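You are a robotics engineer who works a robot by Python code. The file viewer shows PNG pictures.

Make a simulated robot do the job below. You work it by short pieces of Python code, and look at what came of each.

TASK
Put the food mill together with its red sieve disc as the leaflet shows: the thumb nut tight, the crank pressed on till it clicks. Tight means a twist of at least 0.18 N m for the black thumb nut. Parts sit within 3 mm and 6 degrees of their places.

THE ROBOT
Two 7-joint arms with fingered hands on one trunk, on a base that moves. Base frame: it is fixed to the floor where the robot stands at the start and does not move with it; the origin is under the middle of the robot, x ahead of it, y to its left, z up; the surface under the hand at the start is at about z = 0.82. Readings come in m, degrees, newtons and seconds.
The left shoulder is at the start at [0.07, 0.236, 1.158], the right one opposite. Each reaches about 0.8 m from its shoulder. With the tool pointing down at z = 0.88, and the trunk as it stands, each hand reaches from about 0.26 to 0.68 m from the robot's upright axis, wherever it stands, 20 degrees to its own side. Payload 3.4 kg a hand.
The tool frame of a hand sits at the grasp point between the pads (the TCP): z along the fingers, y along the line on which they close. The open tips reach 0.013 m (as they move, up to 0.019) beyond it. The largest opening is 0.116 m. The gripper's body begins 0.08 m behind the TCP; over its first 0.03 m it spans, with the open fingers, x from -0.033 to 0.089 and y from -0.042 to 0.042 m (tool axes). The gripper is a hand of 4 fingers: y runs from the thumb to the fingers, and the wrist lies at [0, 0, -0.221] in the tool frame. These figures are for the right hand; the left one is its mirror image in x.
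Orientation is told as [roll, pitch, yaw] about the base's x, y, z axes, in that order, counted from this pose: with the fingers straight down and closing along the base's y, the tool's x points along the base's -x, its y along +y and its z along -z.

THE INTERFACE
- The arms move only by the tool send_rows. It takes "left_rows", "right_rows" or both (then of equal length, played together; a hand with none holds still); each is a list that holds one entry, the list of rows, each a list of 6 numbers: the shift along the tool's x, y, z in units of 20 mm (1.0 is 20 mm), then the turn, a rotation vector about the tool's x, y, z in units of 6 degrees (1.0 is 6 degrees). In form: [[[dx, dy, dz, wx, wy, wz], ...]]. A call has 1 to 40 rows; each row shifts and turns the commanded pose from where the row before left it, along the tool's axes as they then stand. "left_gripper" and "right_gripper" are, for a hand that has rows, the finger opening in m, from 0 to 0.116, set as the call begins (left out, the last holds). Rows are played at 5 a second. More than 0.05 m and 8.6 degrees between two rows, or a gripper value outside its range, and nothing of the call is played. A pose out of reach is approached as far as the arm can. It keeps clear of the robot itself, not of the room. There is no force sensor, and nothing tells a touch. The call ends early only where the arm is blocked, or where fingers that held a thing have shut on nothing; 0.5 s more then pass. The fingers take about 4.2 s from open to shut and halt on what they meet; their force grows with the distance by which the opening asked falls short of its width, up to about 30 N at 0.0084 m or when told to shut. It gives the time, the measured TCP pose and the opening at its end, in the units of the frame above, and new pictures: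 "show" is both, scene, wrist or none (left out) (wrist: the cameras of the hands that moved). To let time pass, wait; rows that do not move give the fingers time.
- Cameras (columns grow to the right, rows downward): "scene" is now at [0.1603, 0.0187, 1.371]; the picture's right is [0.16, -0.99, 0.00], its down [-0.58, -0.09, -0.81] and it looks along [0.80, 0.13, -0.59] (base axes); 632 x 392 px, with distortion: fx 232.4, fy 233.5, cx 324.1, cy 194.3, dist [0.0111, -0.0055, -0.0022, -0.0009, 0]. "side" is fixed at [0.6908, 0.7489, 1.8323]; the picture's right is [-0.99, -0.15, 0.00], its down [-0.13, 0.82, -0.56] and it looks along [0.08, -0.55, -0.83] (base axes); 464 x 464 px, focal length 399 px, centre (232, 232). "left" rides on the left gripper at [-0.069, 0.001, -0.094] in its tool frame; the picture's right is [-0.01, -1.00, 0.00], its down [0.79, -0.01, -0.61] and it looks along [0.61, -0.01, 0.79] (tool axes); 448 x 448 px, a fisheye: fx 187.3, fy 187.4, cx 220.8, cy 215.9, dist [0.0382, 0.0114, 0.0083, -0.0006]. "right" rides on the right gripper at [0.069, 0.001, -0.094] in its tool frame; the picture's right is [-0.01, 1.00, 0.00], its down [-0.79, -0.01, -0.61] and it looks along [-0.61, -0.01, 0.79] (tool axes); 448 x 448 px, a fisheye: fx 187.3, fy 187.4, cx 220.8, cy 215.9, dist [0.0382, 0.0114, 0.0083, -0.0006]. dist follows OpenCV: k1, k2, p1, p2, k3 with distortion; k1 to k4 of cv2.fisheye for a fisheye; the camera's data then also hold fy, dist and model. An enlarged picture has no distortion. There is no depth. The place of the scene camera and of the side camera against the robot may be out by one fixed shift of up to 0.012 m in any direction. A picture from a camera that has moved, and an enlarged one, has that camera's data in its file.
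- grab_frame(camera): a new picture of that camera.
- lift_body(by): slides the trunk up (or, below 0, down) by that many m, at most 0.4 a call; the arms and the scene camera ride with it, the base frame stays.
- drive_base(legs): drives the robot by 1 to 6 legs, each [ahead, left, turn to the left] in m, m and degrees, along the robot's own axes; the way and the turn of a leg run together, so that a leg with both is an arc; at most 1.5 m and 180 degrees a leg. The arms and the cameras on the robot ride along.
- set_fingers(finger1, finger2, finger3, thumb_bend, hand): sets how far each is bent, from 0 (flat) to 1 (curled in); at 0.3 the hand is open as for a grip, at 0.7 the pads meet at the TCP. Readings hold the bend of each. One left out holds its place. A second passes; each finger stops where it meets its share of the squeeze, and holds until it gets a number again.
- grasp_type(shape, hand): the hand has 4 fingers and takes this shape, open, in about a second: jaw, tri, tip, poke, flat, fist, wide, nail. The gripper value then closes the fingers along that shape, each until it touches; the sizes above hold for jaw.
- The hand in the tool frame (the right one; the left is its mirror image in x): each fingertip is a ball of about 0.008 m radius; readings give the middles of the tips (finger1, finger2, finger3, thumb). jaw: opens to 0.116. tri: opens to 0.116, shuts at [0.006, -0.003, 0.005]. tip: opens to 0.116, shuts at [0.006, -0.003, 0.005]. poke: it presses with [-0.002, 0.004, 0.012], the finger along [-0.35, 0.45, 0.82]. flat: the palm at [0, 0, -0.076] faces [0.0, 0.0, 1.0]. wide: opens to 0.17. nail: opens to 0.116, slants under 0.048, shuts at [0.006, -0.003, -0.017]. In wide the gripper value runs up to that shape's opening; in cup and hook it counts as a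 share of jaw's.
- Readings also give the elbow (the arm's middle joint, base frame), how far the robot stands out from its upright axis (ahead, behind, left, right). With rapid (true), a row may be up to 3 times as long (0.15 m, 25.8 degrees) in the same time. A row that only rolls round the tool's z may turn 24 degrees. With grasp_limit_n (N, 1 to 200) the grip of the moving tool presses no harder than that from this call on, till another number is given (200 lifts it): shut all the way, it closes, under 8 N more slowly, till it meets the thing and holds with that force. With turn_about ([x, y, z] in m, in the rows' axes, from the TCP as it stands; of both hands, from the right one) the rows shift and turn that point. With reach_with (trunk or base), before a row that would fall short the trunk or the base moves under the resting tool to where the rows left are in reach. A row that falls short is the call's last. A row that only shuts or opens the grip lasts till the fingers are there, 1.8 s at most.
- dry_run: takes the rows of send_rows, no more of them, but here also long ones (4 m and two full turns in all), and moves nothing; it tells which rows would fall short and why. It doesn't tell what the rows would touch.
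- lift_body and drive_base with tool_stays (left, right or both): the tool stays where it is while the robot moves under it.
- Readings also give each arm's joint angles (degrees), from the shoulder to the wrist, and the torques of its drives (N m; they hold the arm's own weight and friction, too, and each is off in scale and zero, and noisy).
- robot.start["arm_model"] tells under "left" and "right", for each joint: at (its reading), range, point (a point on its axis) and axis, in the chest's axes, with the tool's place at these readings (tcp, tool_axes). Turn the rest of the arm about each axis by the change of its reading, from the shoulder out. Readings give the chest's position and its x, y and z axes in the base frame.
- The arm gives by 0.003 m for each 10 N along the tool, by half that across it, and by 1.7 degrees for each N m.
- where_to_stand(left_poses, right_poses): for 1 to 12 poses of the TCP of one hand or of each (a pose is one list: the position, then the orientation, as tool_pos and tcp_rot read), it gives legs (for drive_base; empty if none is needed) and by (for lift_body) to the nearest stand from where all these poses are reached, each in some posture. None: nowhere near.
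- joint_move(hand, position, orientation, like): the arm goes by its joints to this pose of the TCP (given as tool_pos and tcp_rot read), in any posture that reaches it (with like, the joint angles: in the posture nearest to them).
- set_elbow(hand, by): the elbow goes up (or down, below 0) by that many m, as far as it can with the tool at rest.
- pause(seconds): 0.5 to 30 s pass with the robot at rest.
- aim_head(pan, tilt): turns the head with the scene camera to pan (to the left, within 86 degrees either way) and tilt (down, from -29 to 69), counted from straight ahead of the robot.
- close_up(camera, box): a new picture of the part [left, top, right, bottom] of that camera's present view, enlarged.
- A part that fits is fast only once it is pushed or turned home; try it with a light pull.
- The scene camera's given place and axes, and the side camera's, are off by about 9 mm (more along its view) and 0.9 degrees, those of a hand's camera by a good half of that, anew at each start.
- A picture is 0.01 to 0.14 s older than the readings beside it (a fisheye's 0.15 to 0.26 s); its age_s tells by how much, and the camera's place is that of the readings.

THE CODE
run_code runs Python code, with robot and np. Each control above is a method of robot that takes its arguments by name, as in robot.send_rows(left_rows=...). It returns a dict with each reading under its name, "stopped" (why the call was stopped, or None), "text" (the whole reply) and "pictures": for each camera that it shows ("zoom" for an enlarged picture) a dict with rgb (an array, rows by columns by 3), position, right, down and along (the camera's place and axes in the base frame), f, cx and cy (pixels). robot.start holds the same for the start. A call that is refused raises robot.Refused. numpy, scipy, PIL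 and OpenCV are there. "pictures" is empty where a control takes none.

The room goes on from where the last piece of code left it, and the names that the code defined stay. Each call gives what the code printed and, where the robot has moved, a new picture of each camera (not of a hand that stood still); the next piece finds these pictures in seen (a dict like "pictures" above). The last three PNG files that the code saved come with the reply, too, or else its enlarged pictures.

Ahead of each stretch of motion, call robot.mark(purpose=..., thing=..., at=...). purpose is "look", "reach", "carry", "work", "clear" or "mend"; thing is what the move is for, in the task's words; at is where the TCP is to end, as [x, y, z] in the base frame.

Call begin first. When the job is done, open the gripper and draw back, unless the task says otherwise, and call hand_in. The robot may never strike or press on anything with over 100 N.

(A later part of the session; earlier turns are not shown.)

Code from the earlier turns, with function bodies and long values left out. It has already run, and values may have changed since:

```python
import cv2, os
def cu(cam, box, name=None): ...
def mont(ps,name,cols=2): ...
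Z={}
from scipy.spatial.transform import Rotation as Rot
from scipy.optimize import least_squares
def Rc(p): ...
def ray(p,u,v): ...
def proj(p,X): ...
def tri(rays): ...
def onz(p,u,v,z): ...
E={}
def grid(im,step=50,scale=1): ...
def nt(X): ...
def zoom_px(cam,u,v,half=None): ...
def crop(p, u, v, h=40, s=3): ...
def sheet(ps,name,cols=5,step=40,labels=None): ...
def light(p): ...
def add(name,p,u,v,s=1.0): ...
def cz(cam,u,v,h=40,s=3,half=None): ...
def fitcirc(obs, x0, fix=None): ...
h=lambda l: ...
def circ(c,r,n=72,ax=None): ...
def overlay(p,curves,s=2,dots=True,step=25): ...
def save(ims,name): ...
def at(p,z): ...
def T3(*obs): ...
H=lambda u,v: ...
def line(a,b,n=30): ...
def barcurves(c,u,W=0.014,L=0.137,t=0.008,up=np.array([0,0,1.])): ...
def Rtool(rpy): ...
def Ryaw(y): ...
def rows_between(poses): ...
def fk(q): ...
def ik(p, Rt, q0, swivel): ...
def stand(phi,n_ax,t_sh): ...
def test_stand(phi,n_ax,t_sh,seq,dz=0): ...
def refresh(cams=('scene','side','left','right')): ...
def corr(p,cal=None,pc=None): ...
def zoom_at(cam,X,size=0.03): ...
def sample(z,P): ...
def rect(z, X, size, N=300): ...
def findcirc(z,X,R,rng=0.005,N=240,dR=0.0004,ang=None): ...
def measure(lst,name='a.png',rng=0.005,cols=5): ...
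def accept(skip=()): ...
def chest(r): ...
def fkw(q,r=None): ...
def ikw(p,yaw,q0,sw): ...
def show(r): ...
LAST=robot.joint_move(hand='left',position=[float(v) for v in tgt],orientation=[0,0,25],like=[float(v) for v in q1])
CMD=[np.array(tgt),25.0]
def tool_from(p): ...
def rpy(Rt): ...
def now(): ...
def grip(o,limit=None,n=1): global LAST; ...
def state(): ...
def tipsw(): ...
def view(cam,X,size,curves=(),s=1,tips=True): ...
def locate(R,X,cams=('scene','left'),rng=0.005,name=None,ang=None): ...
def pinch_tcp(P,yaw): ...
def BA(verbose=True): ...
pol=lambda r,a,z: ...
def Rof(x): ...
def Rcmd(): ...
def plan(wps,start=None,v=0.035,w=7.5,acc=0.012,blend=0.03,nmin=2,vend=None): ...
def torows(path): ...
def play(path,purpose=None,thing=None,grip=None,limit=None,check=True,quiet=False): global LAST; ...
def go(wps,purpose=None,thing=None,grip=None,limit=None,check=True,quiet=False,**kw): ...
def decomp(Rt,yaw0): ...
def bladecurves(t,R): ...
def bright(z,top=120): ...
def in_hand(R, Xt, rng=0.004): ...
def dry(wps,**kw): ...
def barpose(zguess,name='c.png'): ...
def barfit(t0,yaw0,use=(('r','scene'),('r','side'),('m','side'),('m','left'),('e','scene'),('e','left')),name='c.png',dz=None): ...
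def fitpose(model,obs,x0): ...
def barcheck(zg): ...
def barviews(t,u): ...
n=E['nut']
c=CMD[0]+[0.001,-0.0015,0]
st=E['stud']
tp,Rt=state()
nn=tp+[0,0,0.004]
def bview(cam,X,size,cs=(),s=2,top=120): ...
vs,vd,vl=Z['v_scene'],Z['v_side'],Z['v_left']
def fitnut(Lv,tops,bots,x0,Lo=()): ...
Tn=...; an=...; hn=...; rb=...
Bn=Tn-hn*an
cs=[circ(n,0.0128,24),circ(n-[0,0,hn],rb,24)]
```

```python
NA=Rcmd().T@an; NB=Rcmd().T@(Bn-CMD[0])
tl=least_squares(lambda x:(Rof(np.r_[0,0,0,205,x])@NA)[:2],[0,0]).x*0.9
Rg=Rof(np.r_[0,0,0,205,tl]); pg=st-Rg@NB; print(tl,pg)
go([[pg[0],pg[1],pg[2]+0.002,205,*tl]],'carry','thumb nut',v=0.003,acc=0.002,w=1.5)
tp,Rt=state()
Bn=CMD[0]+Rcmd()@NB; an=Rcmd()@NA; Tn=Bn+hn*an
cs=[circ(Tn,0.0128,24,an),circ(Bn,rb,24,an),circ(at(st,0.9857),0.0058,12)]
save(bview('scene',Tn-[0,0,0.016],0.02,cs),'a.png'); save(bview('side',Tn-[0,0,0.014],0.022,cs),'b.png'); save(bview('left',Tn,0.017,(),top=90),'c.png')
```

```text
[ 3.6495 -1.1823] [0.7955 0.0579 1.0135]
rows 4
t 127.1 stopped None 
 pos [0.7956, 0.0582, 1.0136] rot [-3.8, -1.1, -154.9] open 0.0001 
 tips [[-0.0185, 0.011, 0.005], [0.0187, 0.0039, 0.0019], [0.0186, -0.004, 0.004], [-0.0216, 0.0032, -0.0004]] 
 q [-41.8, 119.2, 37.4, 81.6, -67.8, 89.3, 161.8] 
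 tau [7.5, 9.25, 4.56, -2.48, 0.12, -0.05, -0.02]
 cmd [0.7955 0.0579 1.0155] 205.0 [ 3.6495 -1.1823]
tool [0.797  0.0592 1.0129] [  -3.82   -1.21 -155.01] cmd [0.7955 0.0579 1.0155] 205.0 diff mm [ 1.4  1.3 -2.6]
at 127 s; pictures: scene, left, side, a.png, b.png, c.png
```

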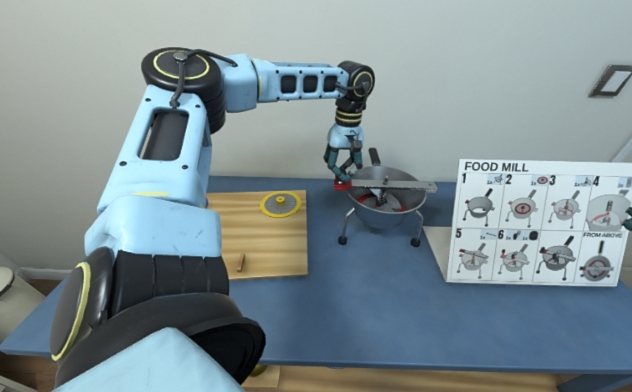

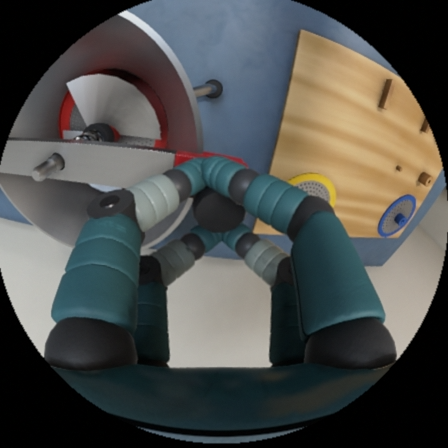

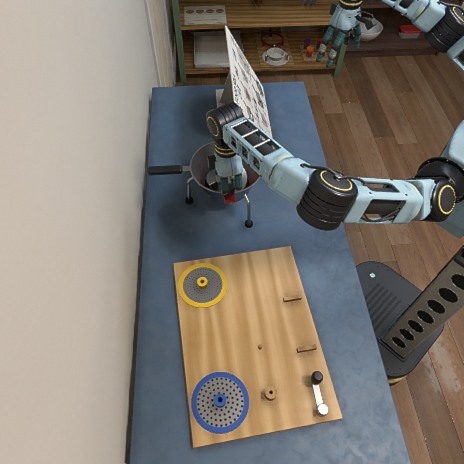

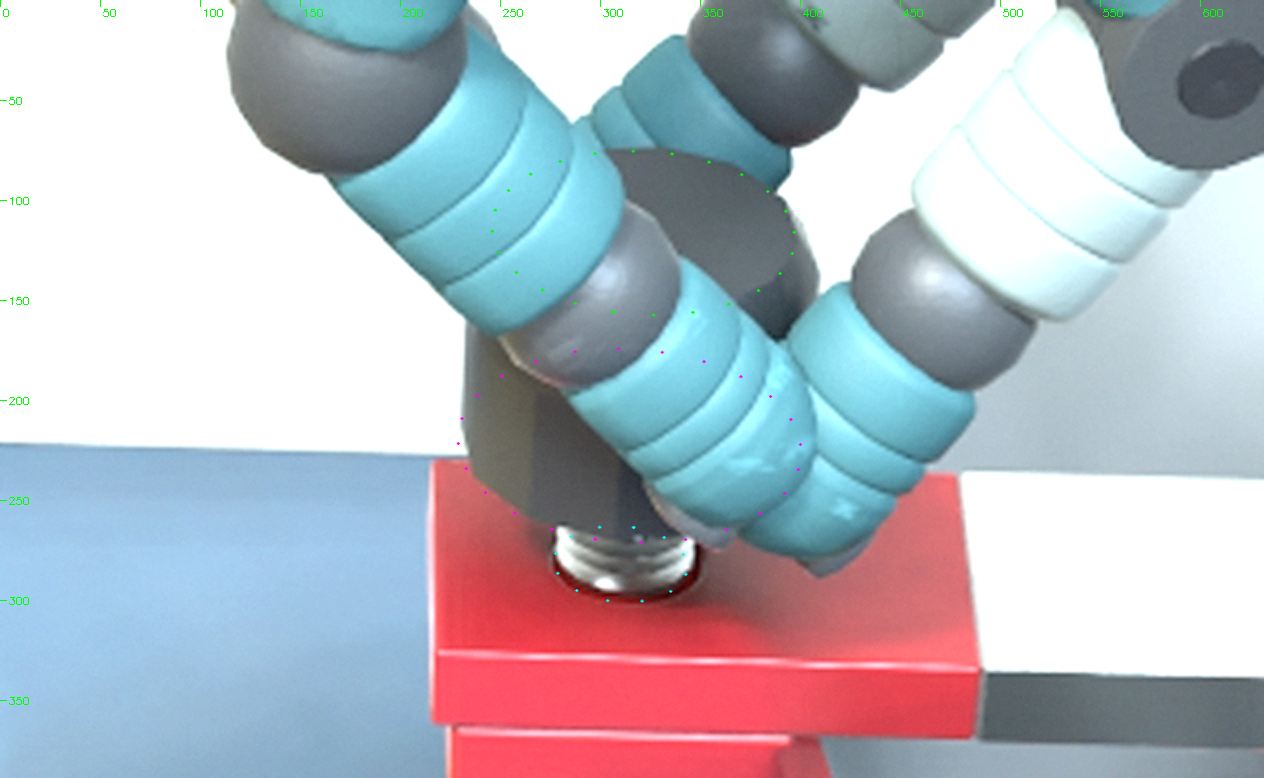

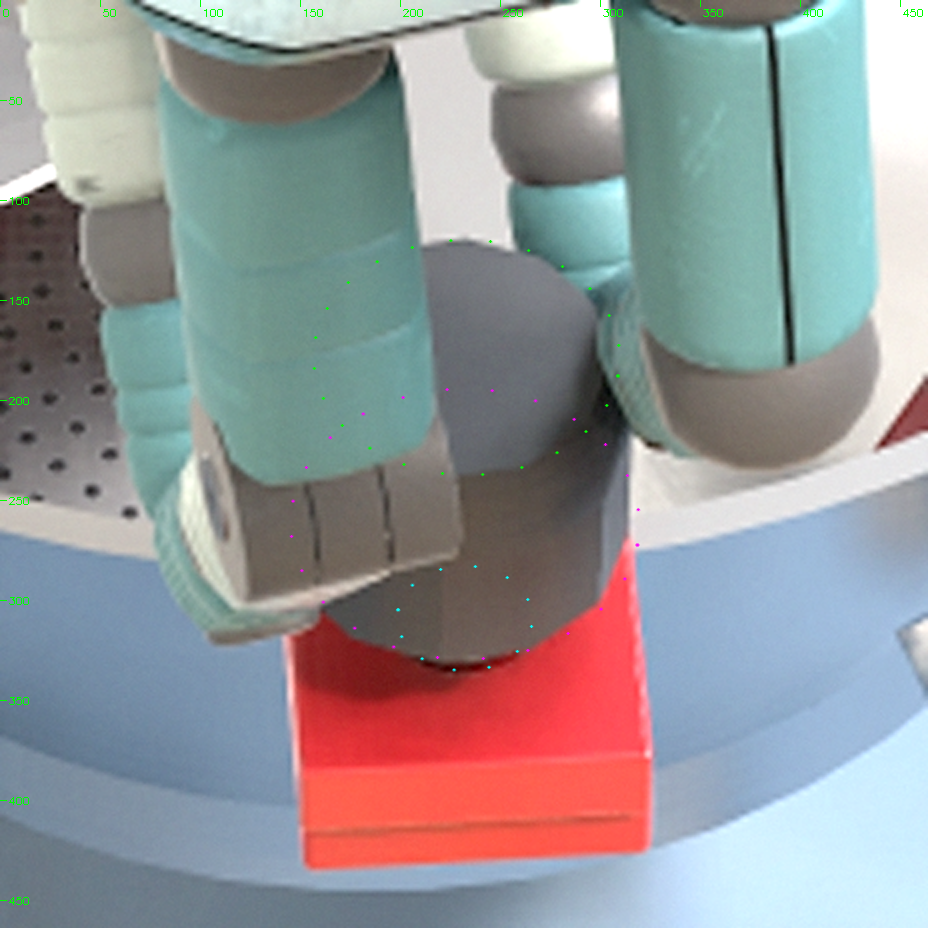

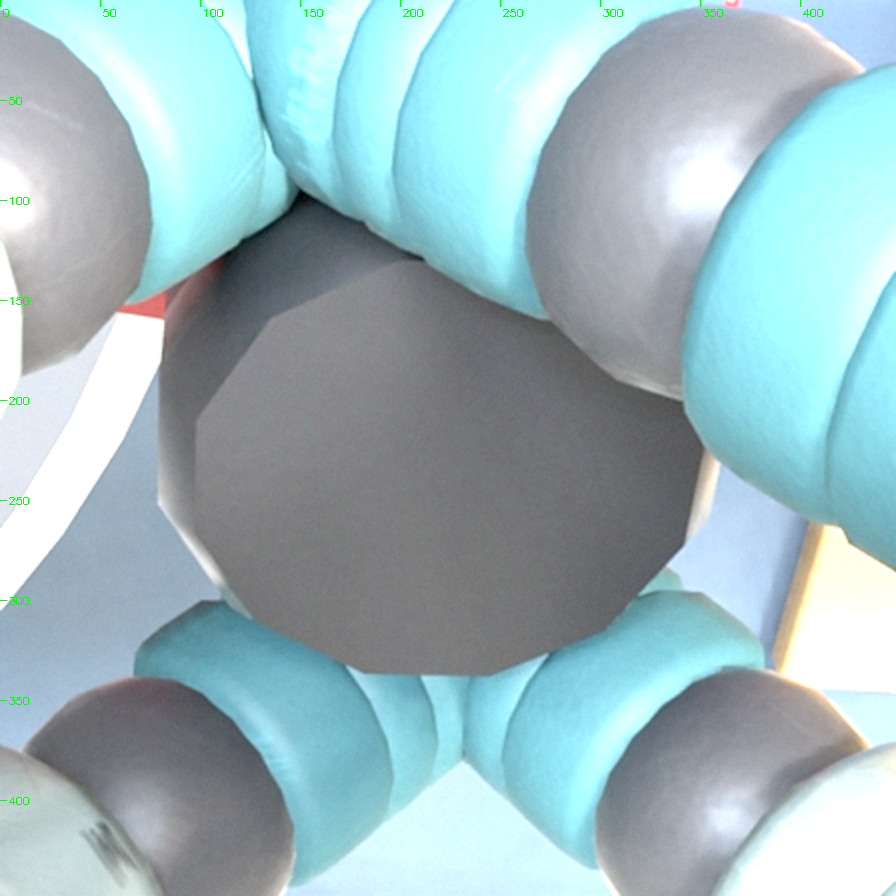

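```python
c=CMD[0]+[-0.0009,0,0]
go([[c[0],c[1],c[2]-0.001],[c[0],c[1],c[2]-0.006]],'carry','thumb nut',v=0.002,acc=0.002,blend=0.0005)
tp,Rt=state()
def nutviews(zb):
    Bn=np.array(at(st,zb)); Tn=Bn+[0,0,hn]
    cs=[circ(Tn,0.0128,24),circ(Bn,rb,24)]
    save(bview('scene',at(st,1.0),0.02,cs,top=150),'a.png'); save([bview('side',at(st,1.003),0.022,cs,1,top=150),bview('left',Tn,0.024,(),1,top=120)],'b.png')
nutviews(st[2]-0.004)
```

```text
rows 5
t 128.7 stopped None 
 pos [0.7958, 0.058, 1.0074] rot [-3.8, -1.3, -154.9] open 0.0001 
 tips [[-0.0188, 0.0082, 0.0048], [0.019, 0.0025, 0.0018], [0.0186, -0.004, 0.004], [-0.0196, 0.0027, 0.0008]] 
 q [-43.4, 118.1, 39.4, 82.3, -69.2, 89.5, 162.4] 
 tau [7.49, 7.32, 4.33, -1.96, -0.03, 0.29, -0.02]
 cmd [0.7946 0.0579 1.0095] 205.0 [ 3.6495 -1.1823]
tool [0.7952 0.0579 1.0059] [  -3.82   -1.25 -155.06] cmd [0.7946 0.0579 1.0095] 205.0 diff mm [ 0.6  0.  -3.6]
at 129 s; pictures: scene, left, side, a.png, b.png
```

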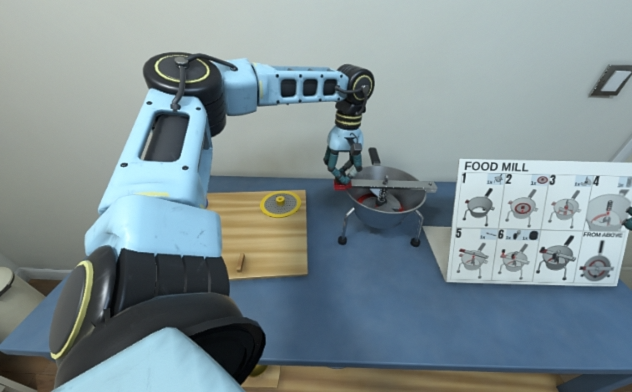

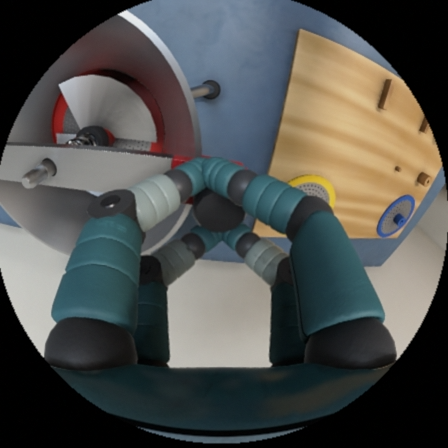

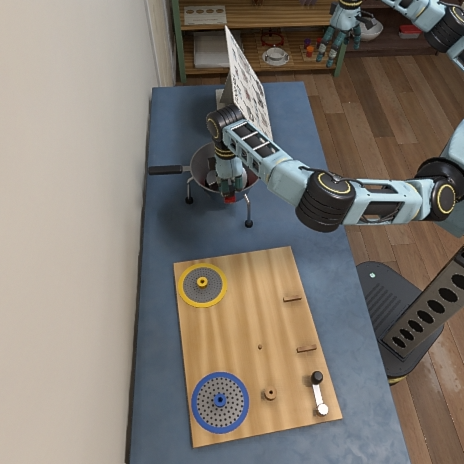

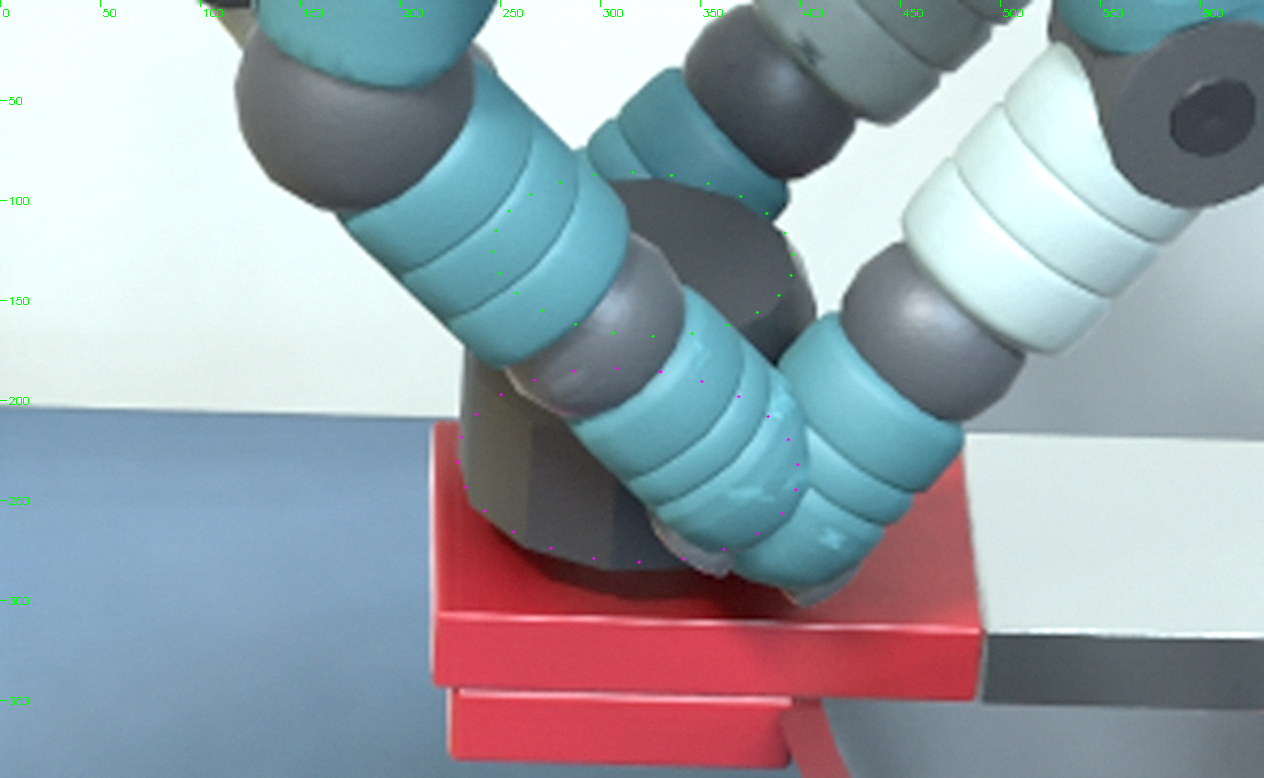

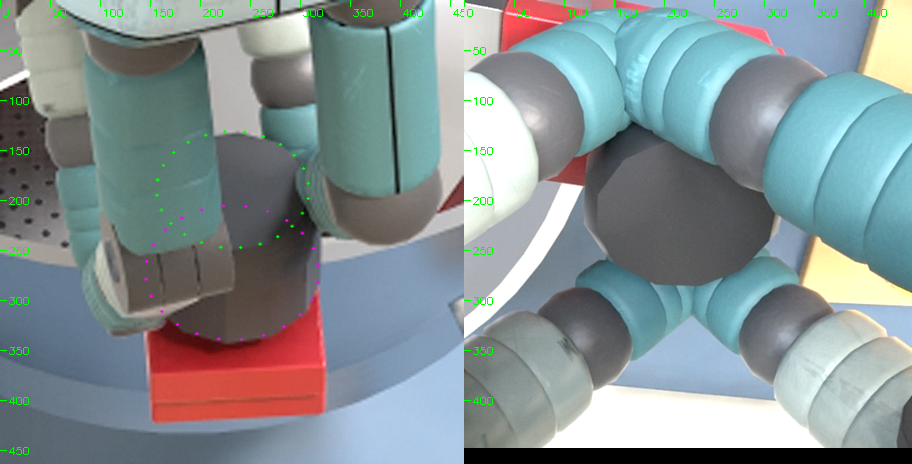

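```python
ECC=np.array([-0.0006,0.0005,0])
def screw(dyaw,dz,step=8.0,tilt_to=None,purpose='work',ease=True,**kw):
    x0=np.r_[CMD[0],CMD[1],CMD[2]]; A=x0[:3]+Rof(x0)@ECC
    n=int(np.ceil(abs(dyaw)/step))+(1 if ease else 0)
    w=np.ones(n)
    if ease and n>2: w[0]=w[-1]=0.5
    f=np.r_[0,np.cumsum(w)]/w.sum(); path=[]
    for a in f:
        x=x0.copy(); x[3]+=a*dyaw
        if tilt_to is not None: x[4:]=x0[4:]+(np.array(tilt_to)-x0[4:])*a
        x[:3]=A+[0,0,a*dz]-Rof(x)@ECC; path.append(x)
    return play(np.array(path),purpose,'thumb nut',**kw)
screw(-100,-0.0018)
tp,Rt=state(); nutviews(st[2]-0.006)
```

```text
rows 14
t 132.1 stopped None 
 pos [0.7963, 0.0568, 1.0075] rot [-3.3, -1.3, 105.0] open 0.0001 
 tips [[-0.0186, 0.0114, 0.0056], [0.0196, 0.0006, 0.0005], [0.0189, -0.0062, 0.0043], [-0.0214, 0.0041, 0.0007]] 
 q [-43.7, 112.7, 44.4, 89.1, -77.4, 88.5, 66.9] 
 tau [6.66, 9.33, 4.96, -1.51, 0.12, -0.11, -0.02]
 cmd [0.7949 0.0568 1.0077] 105.0 [ 3.6495 -1.1823]
tool [0.796  0.0572 1.0077] [ -3.36  -1.2  104.92] cmd [0.7949 0.0568 1.0077] 105.0 diff mm [ 1.1  0.5 -0. ]
at 132 s; pictures: scene, left, side, a.png, b.png
```

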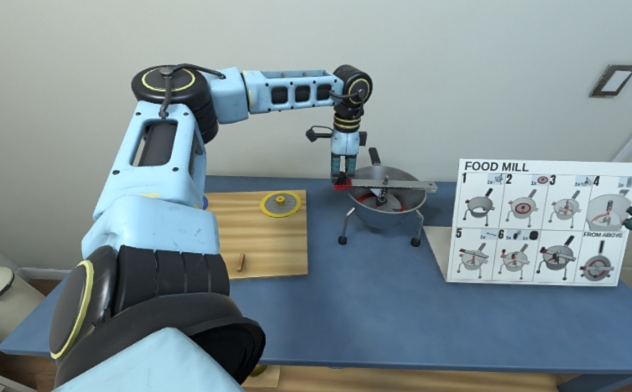

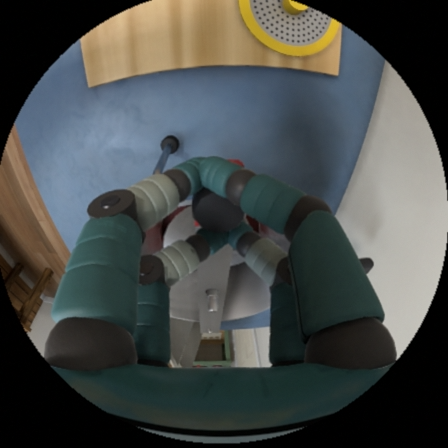

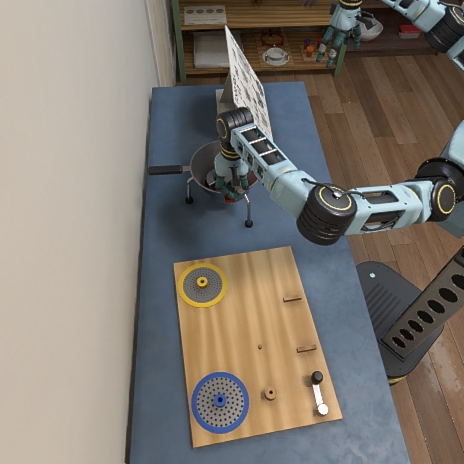

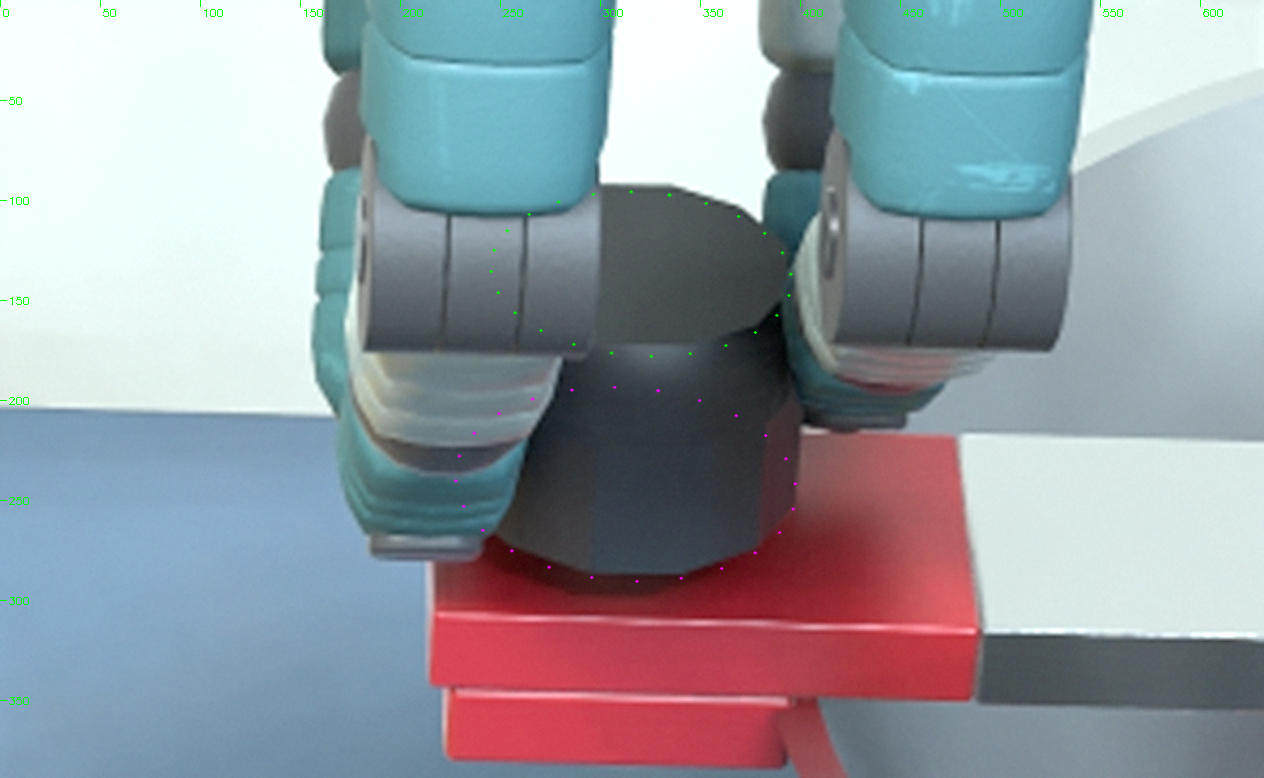

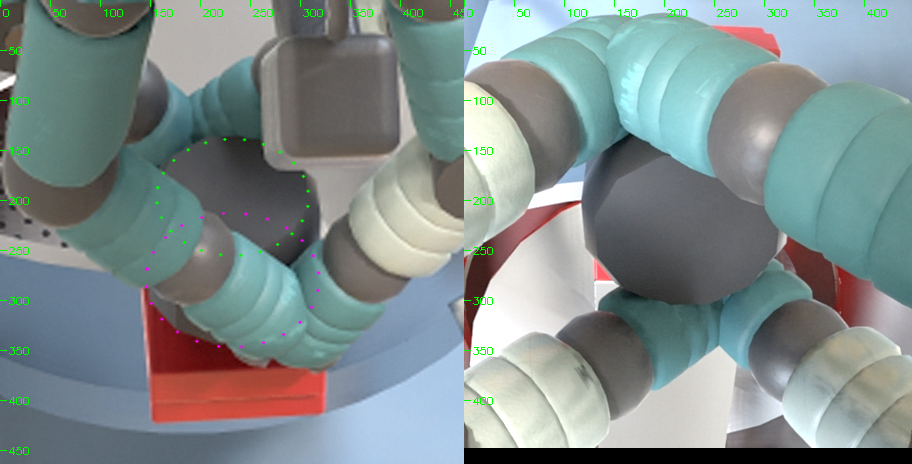

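```python
screw(-110,-0.0012,tilt_to=CMD[2]*0.5)
tp,Rt=state(); nutviews(st[2]-0.006)
print([l for l in LAST['text'].split('\n') if 'allow' in l])
```

```text
rows 15
t 135.6 stopped None 
 pos [0.7953, 0.0573, 1.0062] rot [-1.8, -0.3, -5.0] open 0.0001 
 tips [[-0.0186, 0.0114, 0.0056], [0.0192, -0.0007, -0.0007], [0.0189, -0.0062, 0.0043], [-0.0214, 0.0041, 0.0007]] 
 q [-48.1, 110.0, 50.3, 87.0, -75.8, 89.5, -45.6] 
 tau [5.65, 7.02, 4.1, -1.9, -0.45, -0.07, -0.03]
 cmd [0.7937 0.0568 1.0065] -5.0 [ 1.8247 -0.5912]
tool [0.7943 0.057  1.0066] [-1.82 -0.28 -5.21] cmd [0.7937 0.0568 1.0065] -5.0 diff mm [0.6 0.2 0.1]
["left joints allow a turn about the tool's z of: [120.0, -220.0]"]
at 136 s; pictures: scene, left, side, a.png, b.png
```

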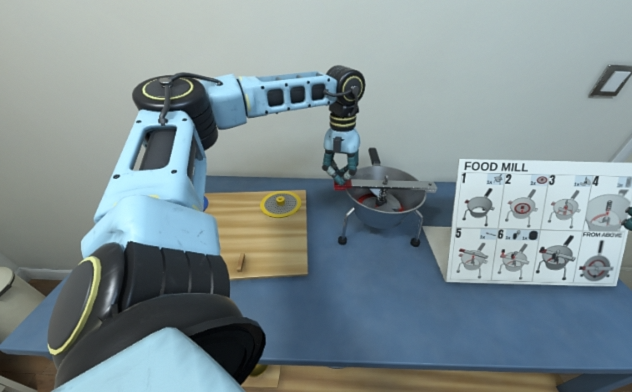

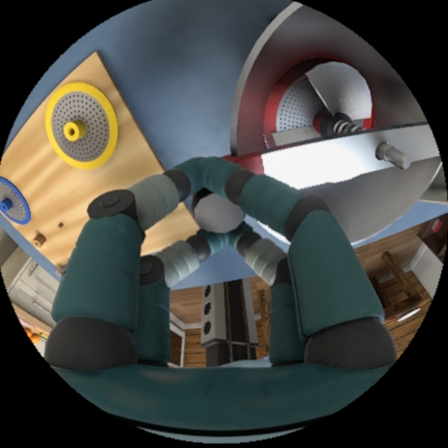

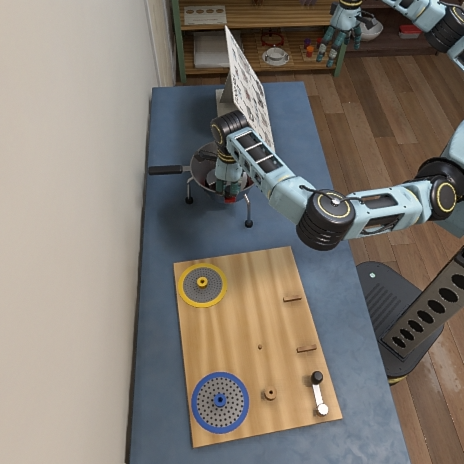

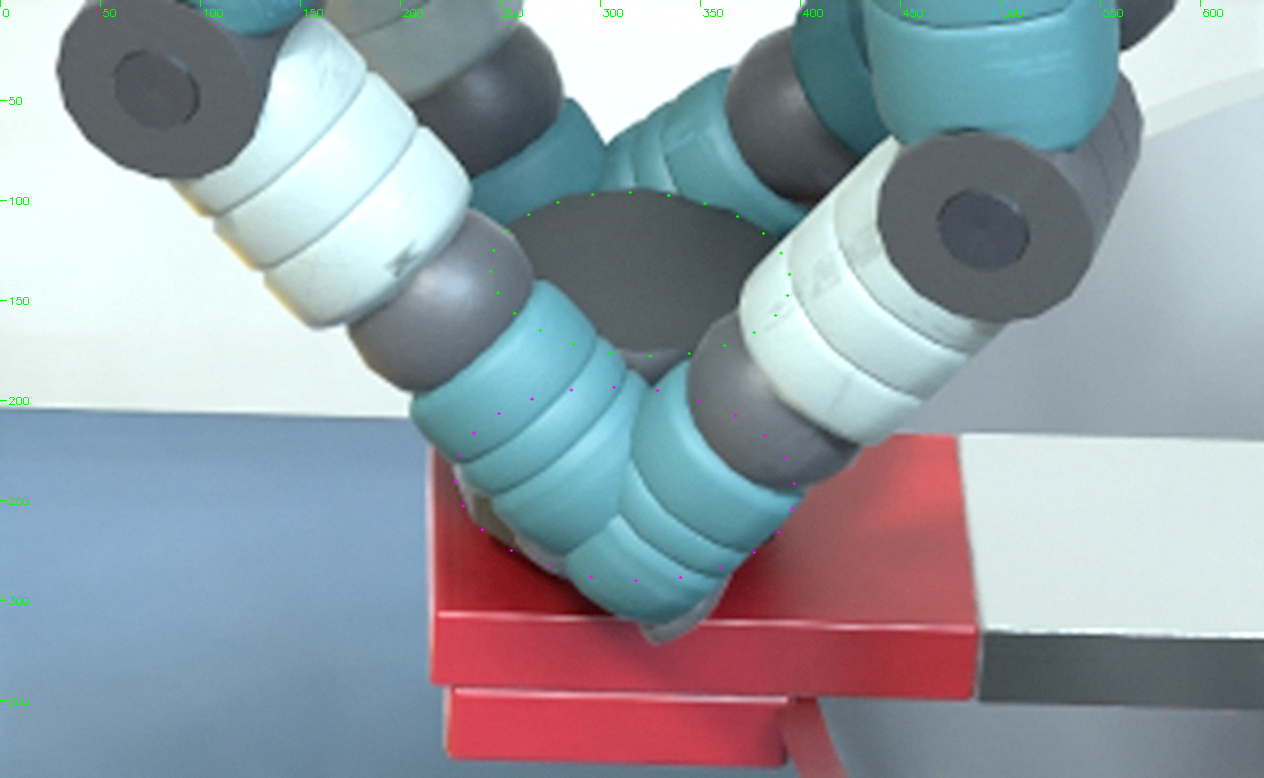

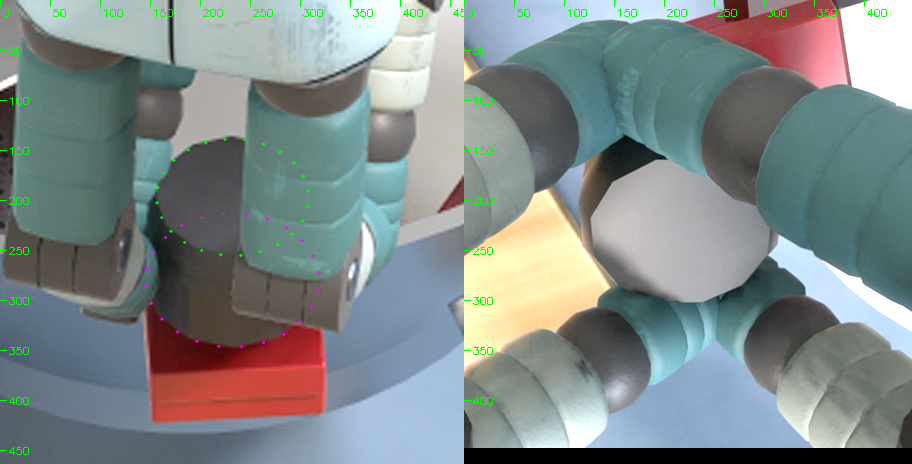

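```python
screw(-112,0.0,tilt_to=[0,0])
tp,Rt=state(); nutviews(st[2]-0.006); os.replace('b.png','c.png')
grip(0.028)
tp,Rt=state(); nutviews(st[2]-0.006)
X,e=locate(0.0126,at(st,st[2]-0.006+hn),cams=('scene','side','left'),rng=0.003); print(X,e)
print([l for l in LAST['text'].split('\n') if 'allow' in l])
```

```text
rows 15
t 139.2 stopped None 
 pos [0.7957, 0.0588, 1.0079] rot [-0.2, 0.1, -117.2] open 0.0001 
 tips [[-0.0192, 0.0107, 0.0056], [0.0189, -0.0011, -0.0015], [0.0189, -0.0062, 0.0043], [-0.0214, 0.0041, 0.0007]] 
 q [-47.5, 111.6, 48.8, 86.4, -75.7, 90.3, -157.4] 
 tau [6.18, 6.78, 3.97, -0.92, 0.39, -0.01, 0.0]
 cmd [0.7941 0.058  1.0065] -117.0 [0. 0.]
tool [0.7952 0.0577 1.0048] [  -0.17    0.1  -117.15] cmd [0.7941 0.058  1.0065] -117.0 diff mm [ 1.1 -0.2 -1.7]
t 140.5 stopped None 
 pos [0.7954, 0.0597, 1.0057] rot [-0.3, -0.2, -117.0] open 0.0282 
 tips [[-0.0192, 0.0225, 0.0051], [0.0192, 0.0235, 0.0053], [0.0189, -0.022, 0.0051], [-0.0194, -0.0218, 0.0049]] 
 q [-47.5, 111.4, 48.8, 86.5, -75.6, 90.1, -157.3] 
 tau [7.54, 7.79, 5.02, -1.59, 0.08, -0.15, 0.02]
tool [0.7948 0.058  1.0056] [  -0.27   -0.18 -117.1 ] cmd [0.7941 0.058  1.0065] -117.0 diff mm [ 0.7  0.  -0.9]
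   scene [0.7948 0.0565 1.0121] 12.3
   side [0.7951 0.0574 1.0121] 12.7
   left [0.7963 0.0584 1.0121] 13.0
[0.7954 0.0573 1.0123] [0.0009, 0.0004, 0.001]
["left joints allow a turn about the tool's z of: [10.0, -330.0]"]
at 141 s; pictures: scene, left, side, c.png, a.png, b.png
```

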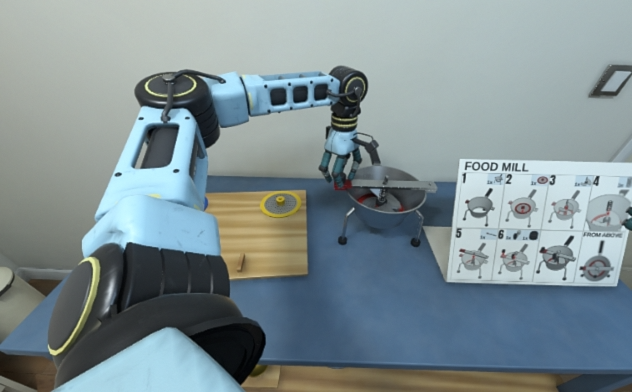

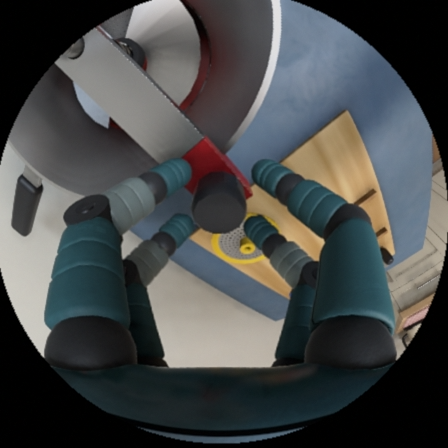

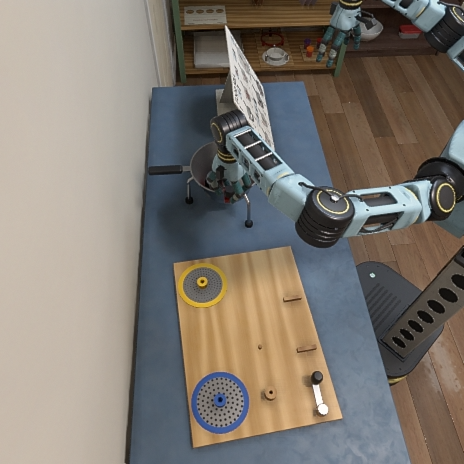

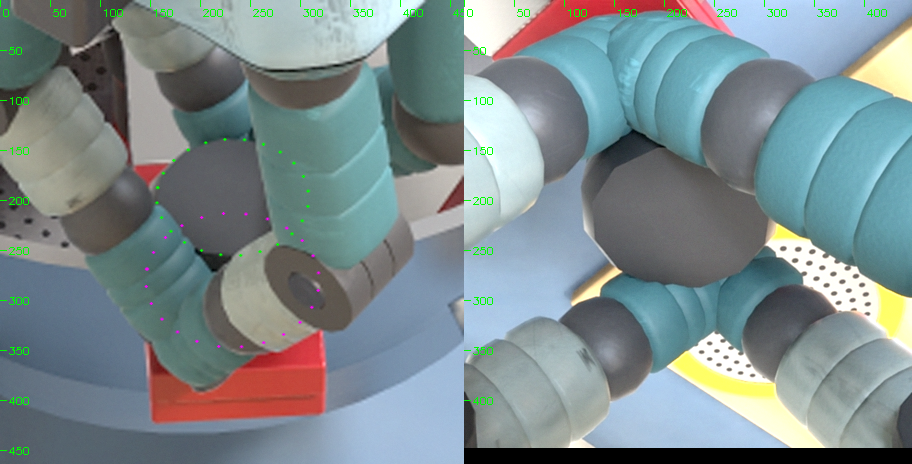

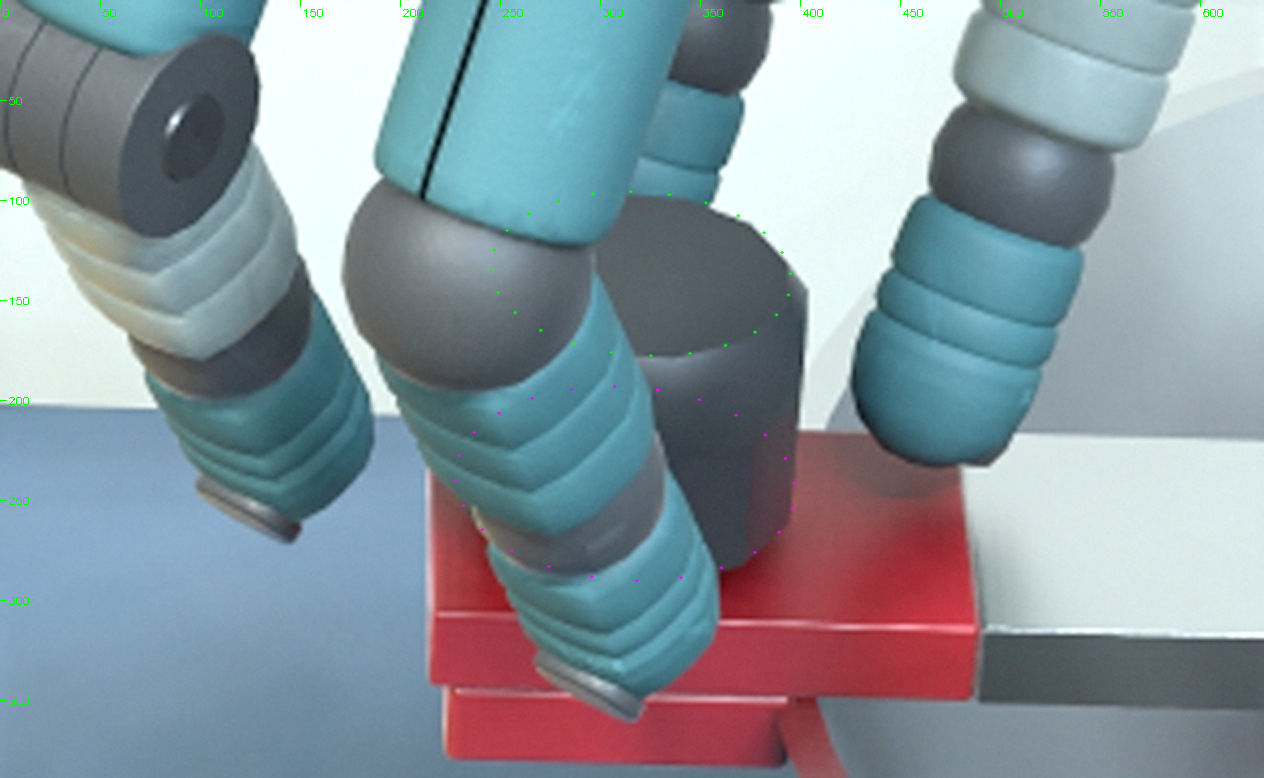

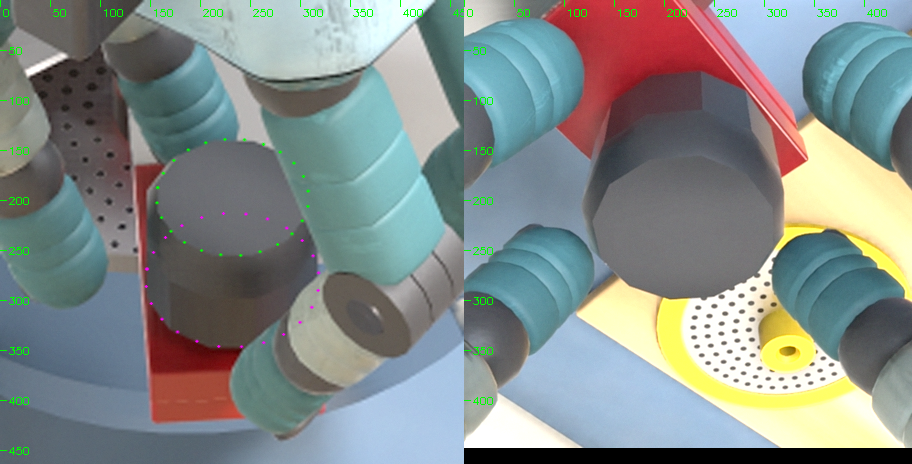

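```python
def roll(dyaw,step,d0=(0,0,0),d1=(0,0,0),purpose='work',**kw):
    x=np.r_[CMD[0],CMD[1],0,0]; path=[np.r_[CMD[0],CMD[1],CMD[2]]]; sg=np.sign(dyaw); e=8.0
    n=int(np.ceil((abs(dyaw)-2*e)/step))
    x=x+np.r_[d0,sg*e,0,0]; path.append(x.copy())
    for i in range(n): x[3]+=sg*(abs(dyaw)-2*e)/n; path.append(x.copy())
    x=x+np.r_[d1,sg*e,0,0]; path.append(x.copy())
    return play(np.array(path),purpose,'thumb nut',**kw)
def torows(path): return [[0.0 if abs(v)<1e-9 else v for v in r] for r in rows_between([(x[:3],Rof(x)) for x in path])]
def nut_top():
    rays=[]; ims=[]
    for cam in ('scene','side'):
        X=np.array(at(st,NT[0])); z=bright(zoom_at(cam,X,0.02),130); Y,r,im=findcirc(z,X,0.0125,0.003); o=corr(z)['position']; rays.append((o,(Y-o)/np.linalg.norm(Y-o))); ims.append(im)
    save(ims,'c.png'); X,e=tri(rays); print('nut top',X,e); return X
NT=[1.012]
roll(322,22,d0=np.array([0.7942,0.0568,1.008])-CMD[0],quiet=True)
grip(0.001,limit=200)
roll(-322,14,d0=(0,0,-0.001),d1=(0,0,-0.0005))
NT[0]-=0.0015
tp,Rt=state(); nutviews(NT[0]-hn); nut_top()
```

```text
t 146.6 stopped None 
 pos [0.7952, 0.0575, 1.0076] rot [-0.2, -0.4, -155.0] open 0.0 
 tips [[-0.0188, 0.0121, 0.0044], [0.0194, 0.0036, 0.0037], [0.0189, -0.0048, 0.004], [-0.0202, -0.0034, 0.0042]] 
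 q [-35.5, 118.1, 30.0, 86.0, -66.5, 83.3, 162.0] 
 tau [6.85, 10.05, 4.83, -2.14, 0.4, 0.17, -0.04]
rows 24
t 152.1 stopped None 
 pos [0.798, 0.0582, 1.0056] rot [-0.2, -0.2, -116.7] open 0.0 
 tips [[-0.0191, 0.0088, 0.0053], [0.0191, -0.0018, 0.0019], [0.0189, -0.007, 0.0064], [-0.0218, 0.0008, 0.0]] 
 q [-48.6, 111.5, 50.2, 86.2, -75.9, 90.4, -157.1] 
 tau [6.75, 8.44, 5.4, -0.48, 1.17, -0.04, -0.02]
 cmd [0.7942 0.0568 1.0065] -117.0 [0. 0.]
tool [0.7973 0.0582 1.0043] [  -0.25   -0.14 -116.96] cmd [0.7942 0.0568 1.0065] -117.0 diff mm [ 3.1  1.4 -2.2]
nut top [0.7953 0.0553 1.009 ] [0.0014, 0.0014]
at 152 s; pictures: scene, left, side, a.png, b.png, c.png
```

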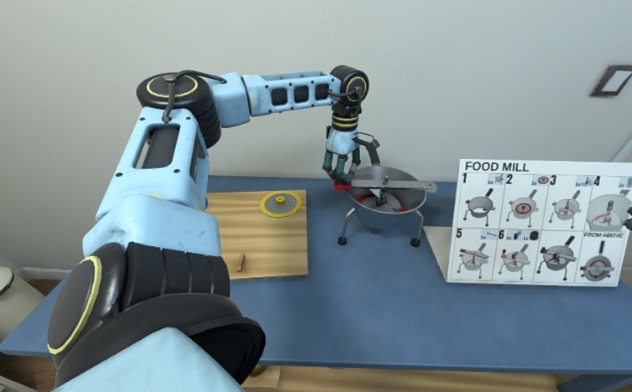

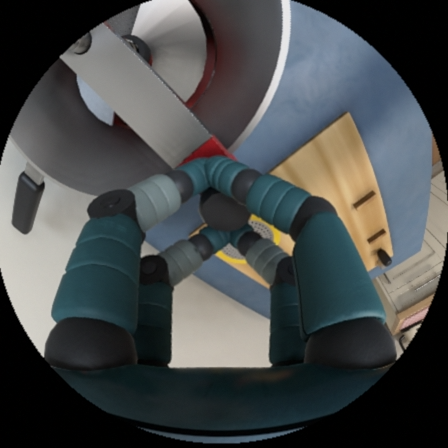

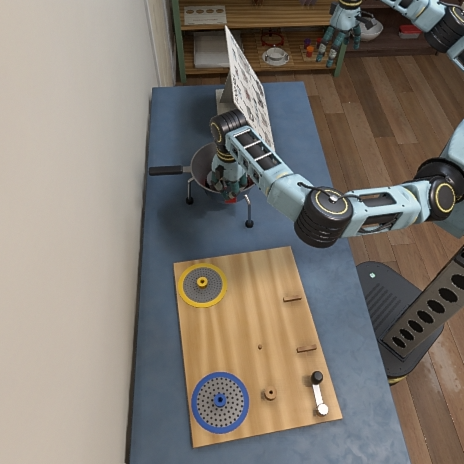

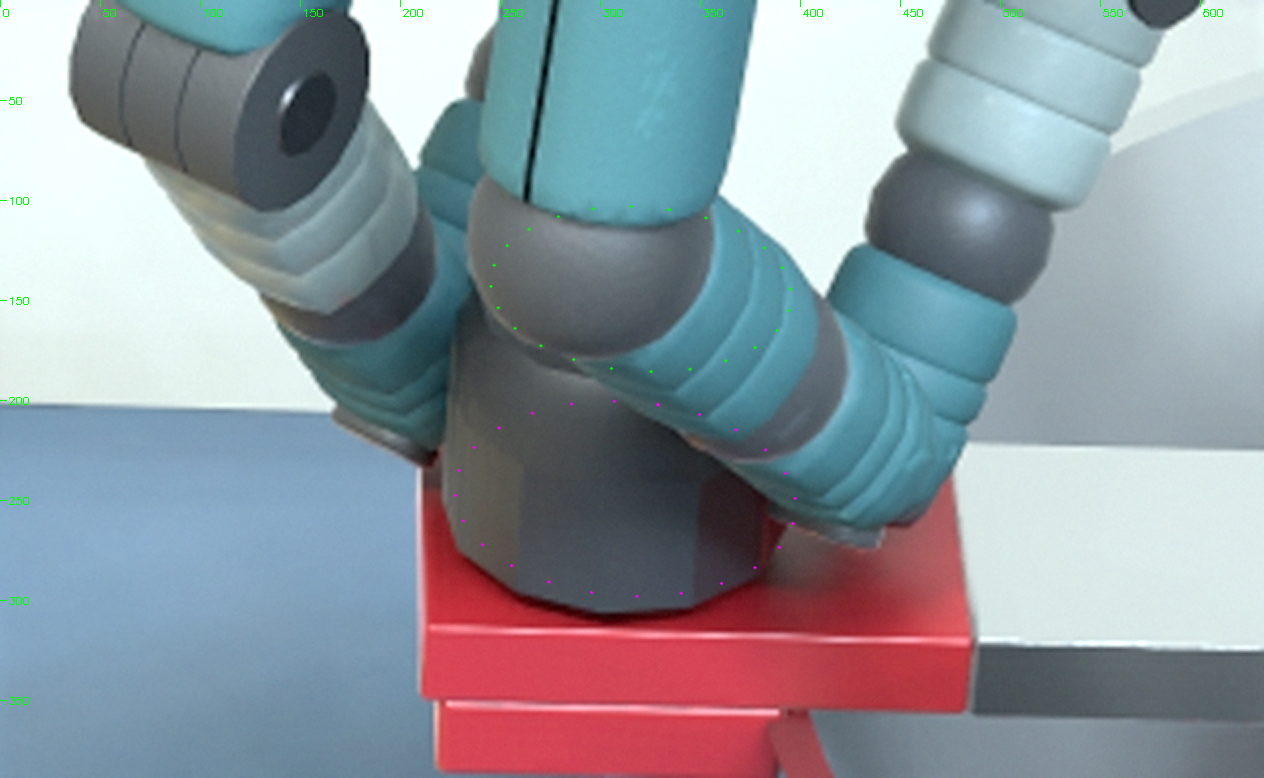

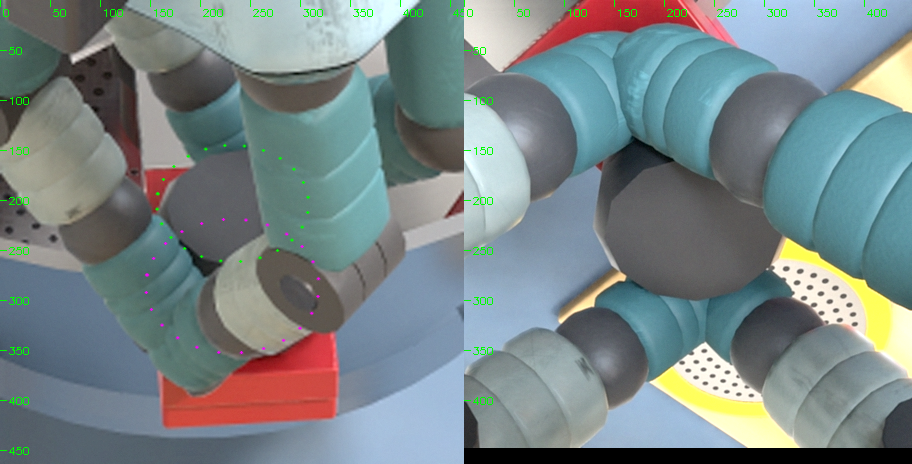

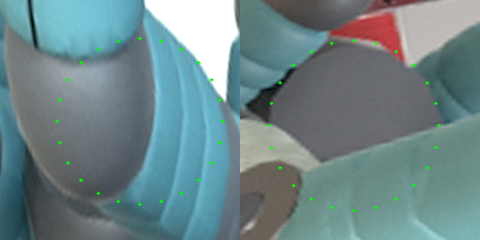

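```python
grip(0.026)
tp,Rt=state(); X=nut_top()
st=np.array([X[0],X[1],E['stud'][2]]); NT[0]=X[2]; X=nut_top(); st=np.array([X[0],X[1],E['stud'][2]]); NT[0]=X[2]
nutviews(NT[0]-hn)
X,e=locate(0.0035,E['top'],cams=('scene',),rng=0.005)
```

```text
t 154.2 stopped None 
 pos [0.7968, 0.0559, 1.0057] rot [-0.1, -0.1, -117.0] open 0.0186 
 tips [[-0.0196, 0.0099, 0.0011], [0.0192, 0.0112, 0.0016], [0.0189, -0.0085, -0.0007], [-0.0187, -0.0109, 0.0014]] 
 q [-48.6, 111.6, 50.2, 86.0, -75.8, 90.5, -157.2] 
 tau [5.77, 6.92, 3.82, -1.07, 0.37, 0.64, -0.04]
tool [0.7972 0.0557 1.0052] [  -0.21   -0.06 -117.09] cmd [0.7942 0.0568 1.0065] -117.0 diff mm [ 3.  -1.1 -1.3]
nut top [0.7988 0.0552 1.0077] [0.0, 0.0]
nut top [0.7993 0.0543 1.0073] [0.0003, 0.0003]
   scene [ 0.8192 -0.0598  1.0095] 3.3
at 154 s; pictures: scene, left, side, c.png, a.png, b.png
```

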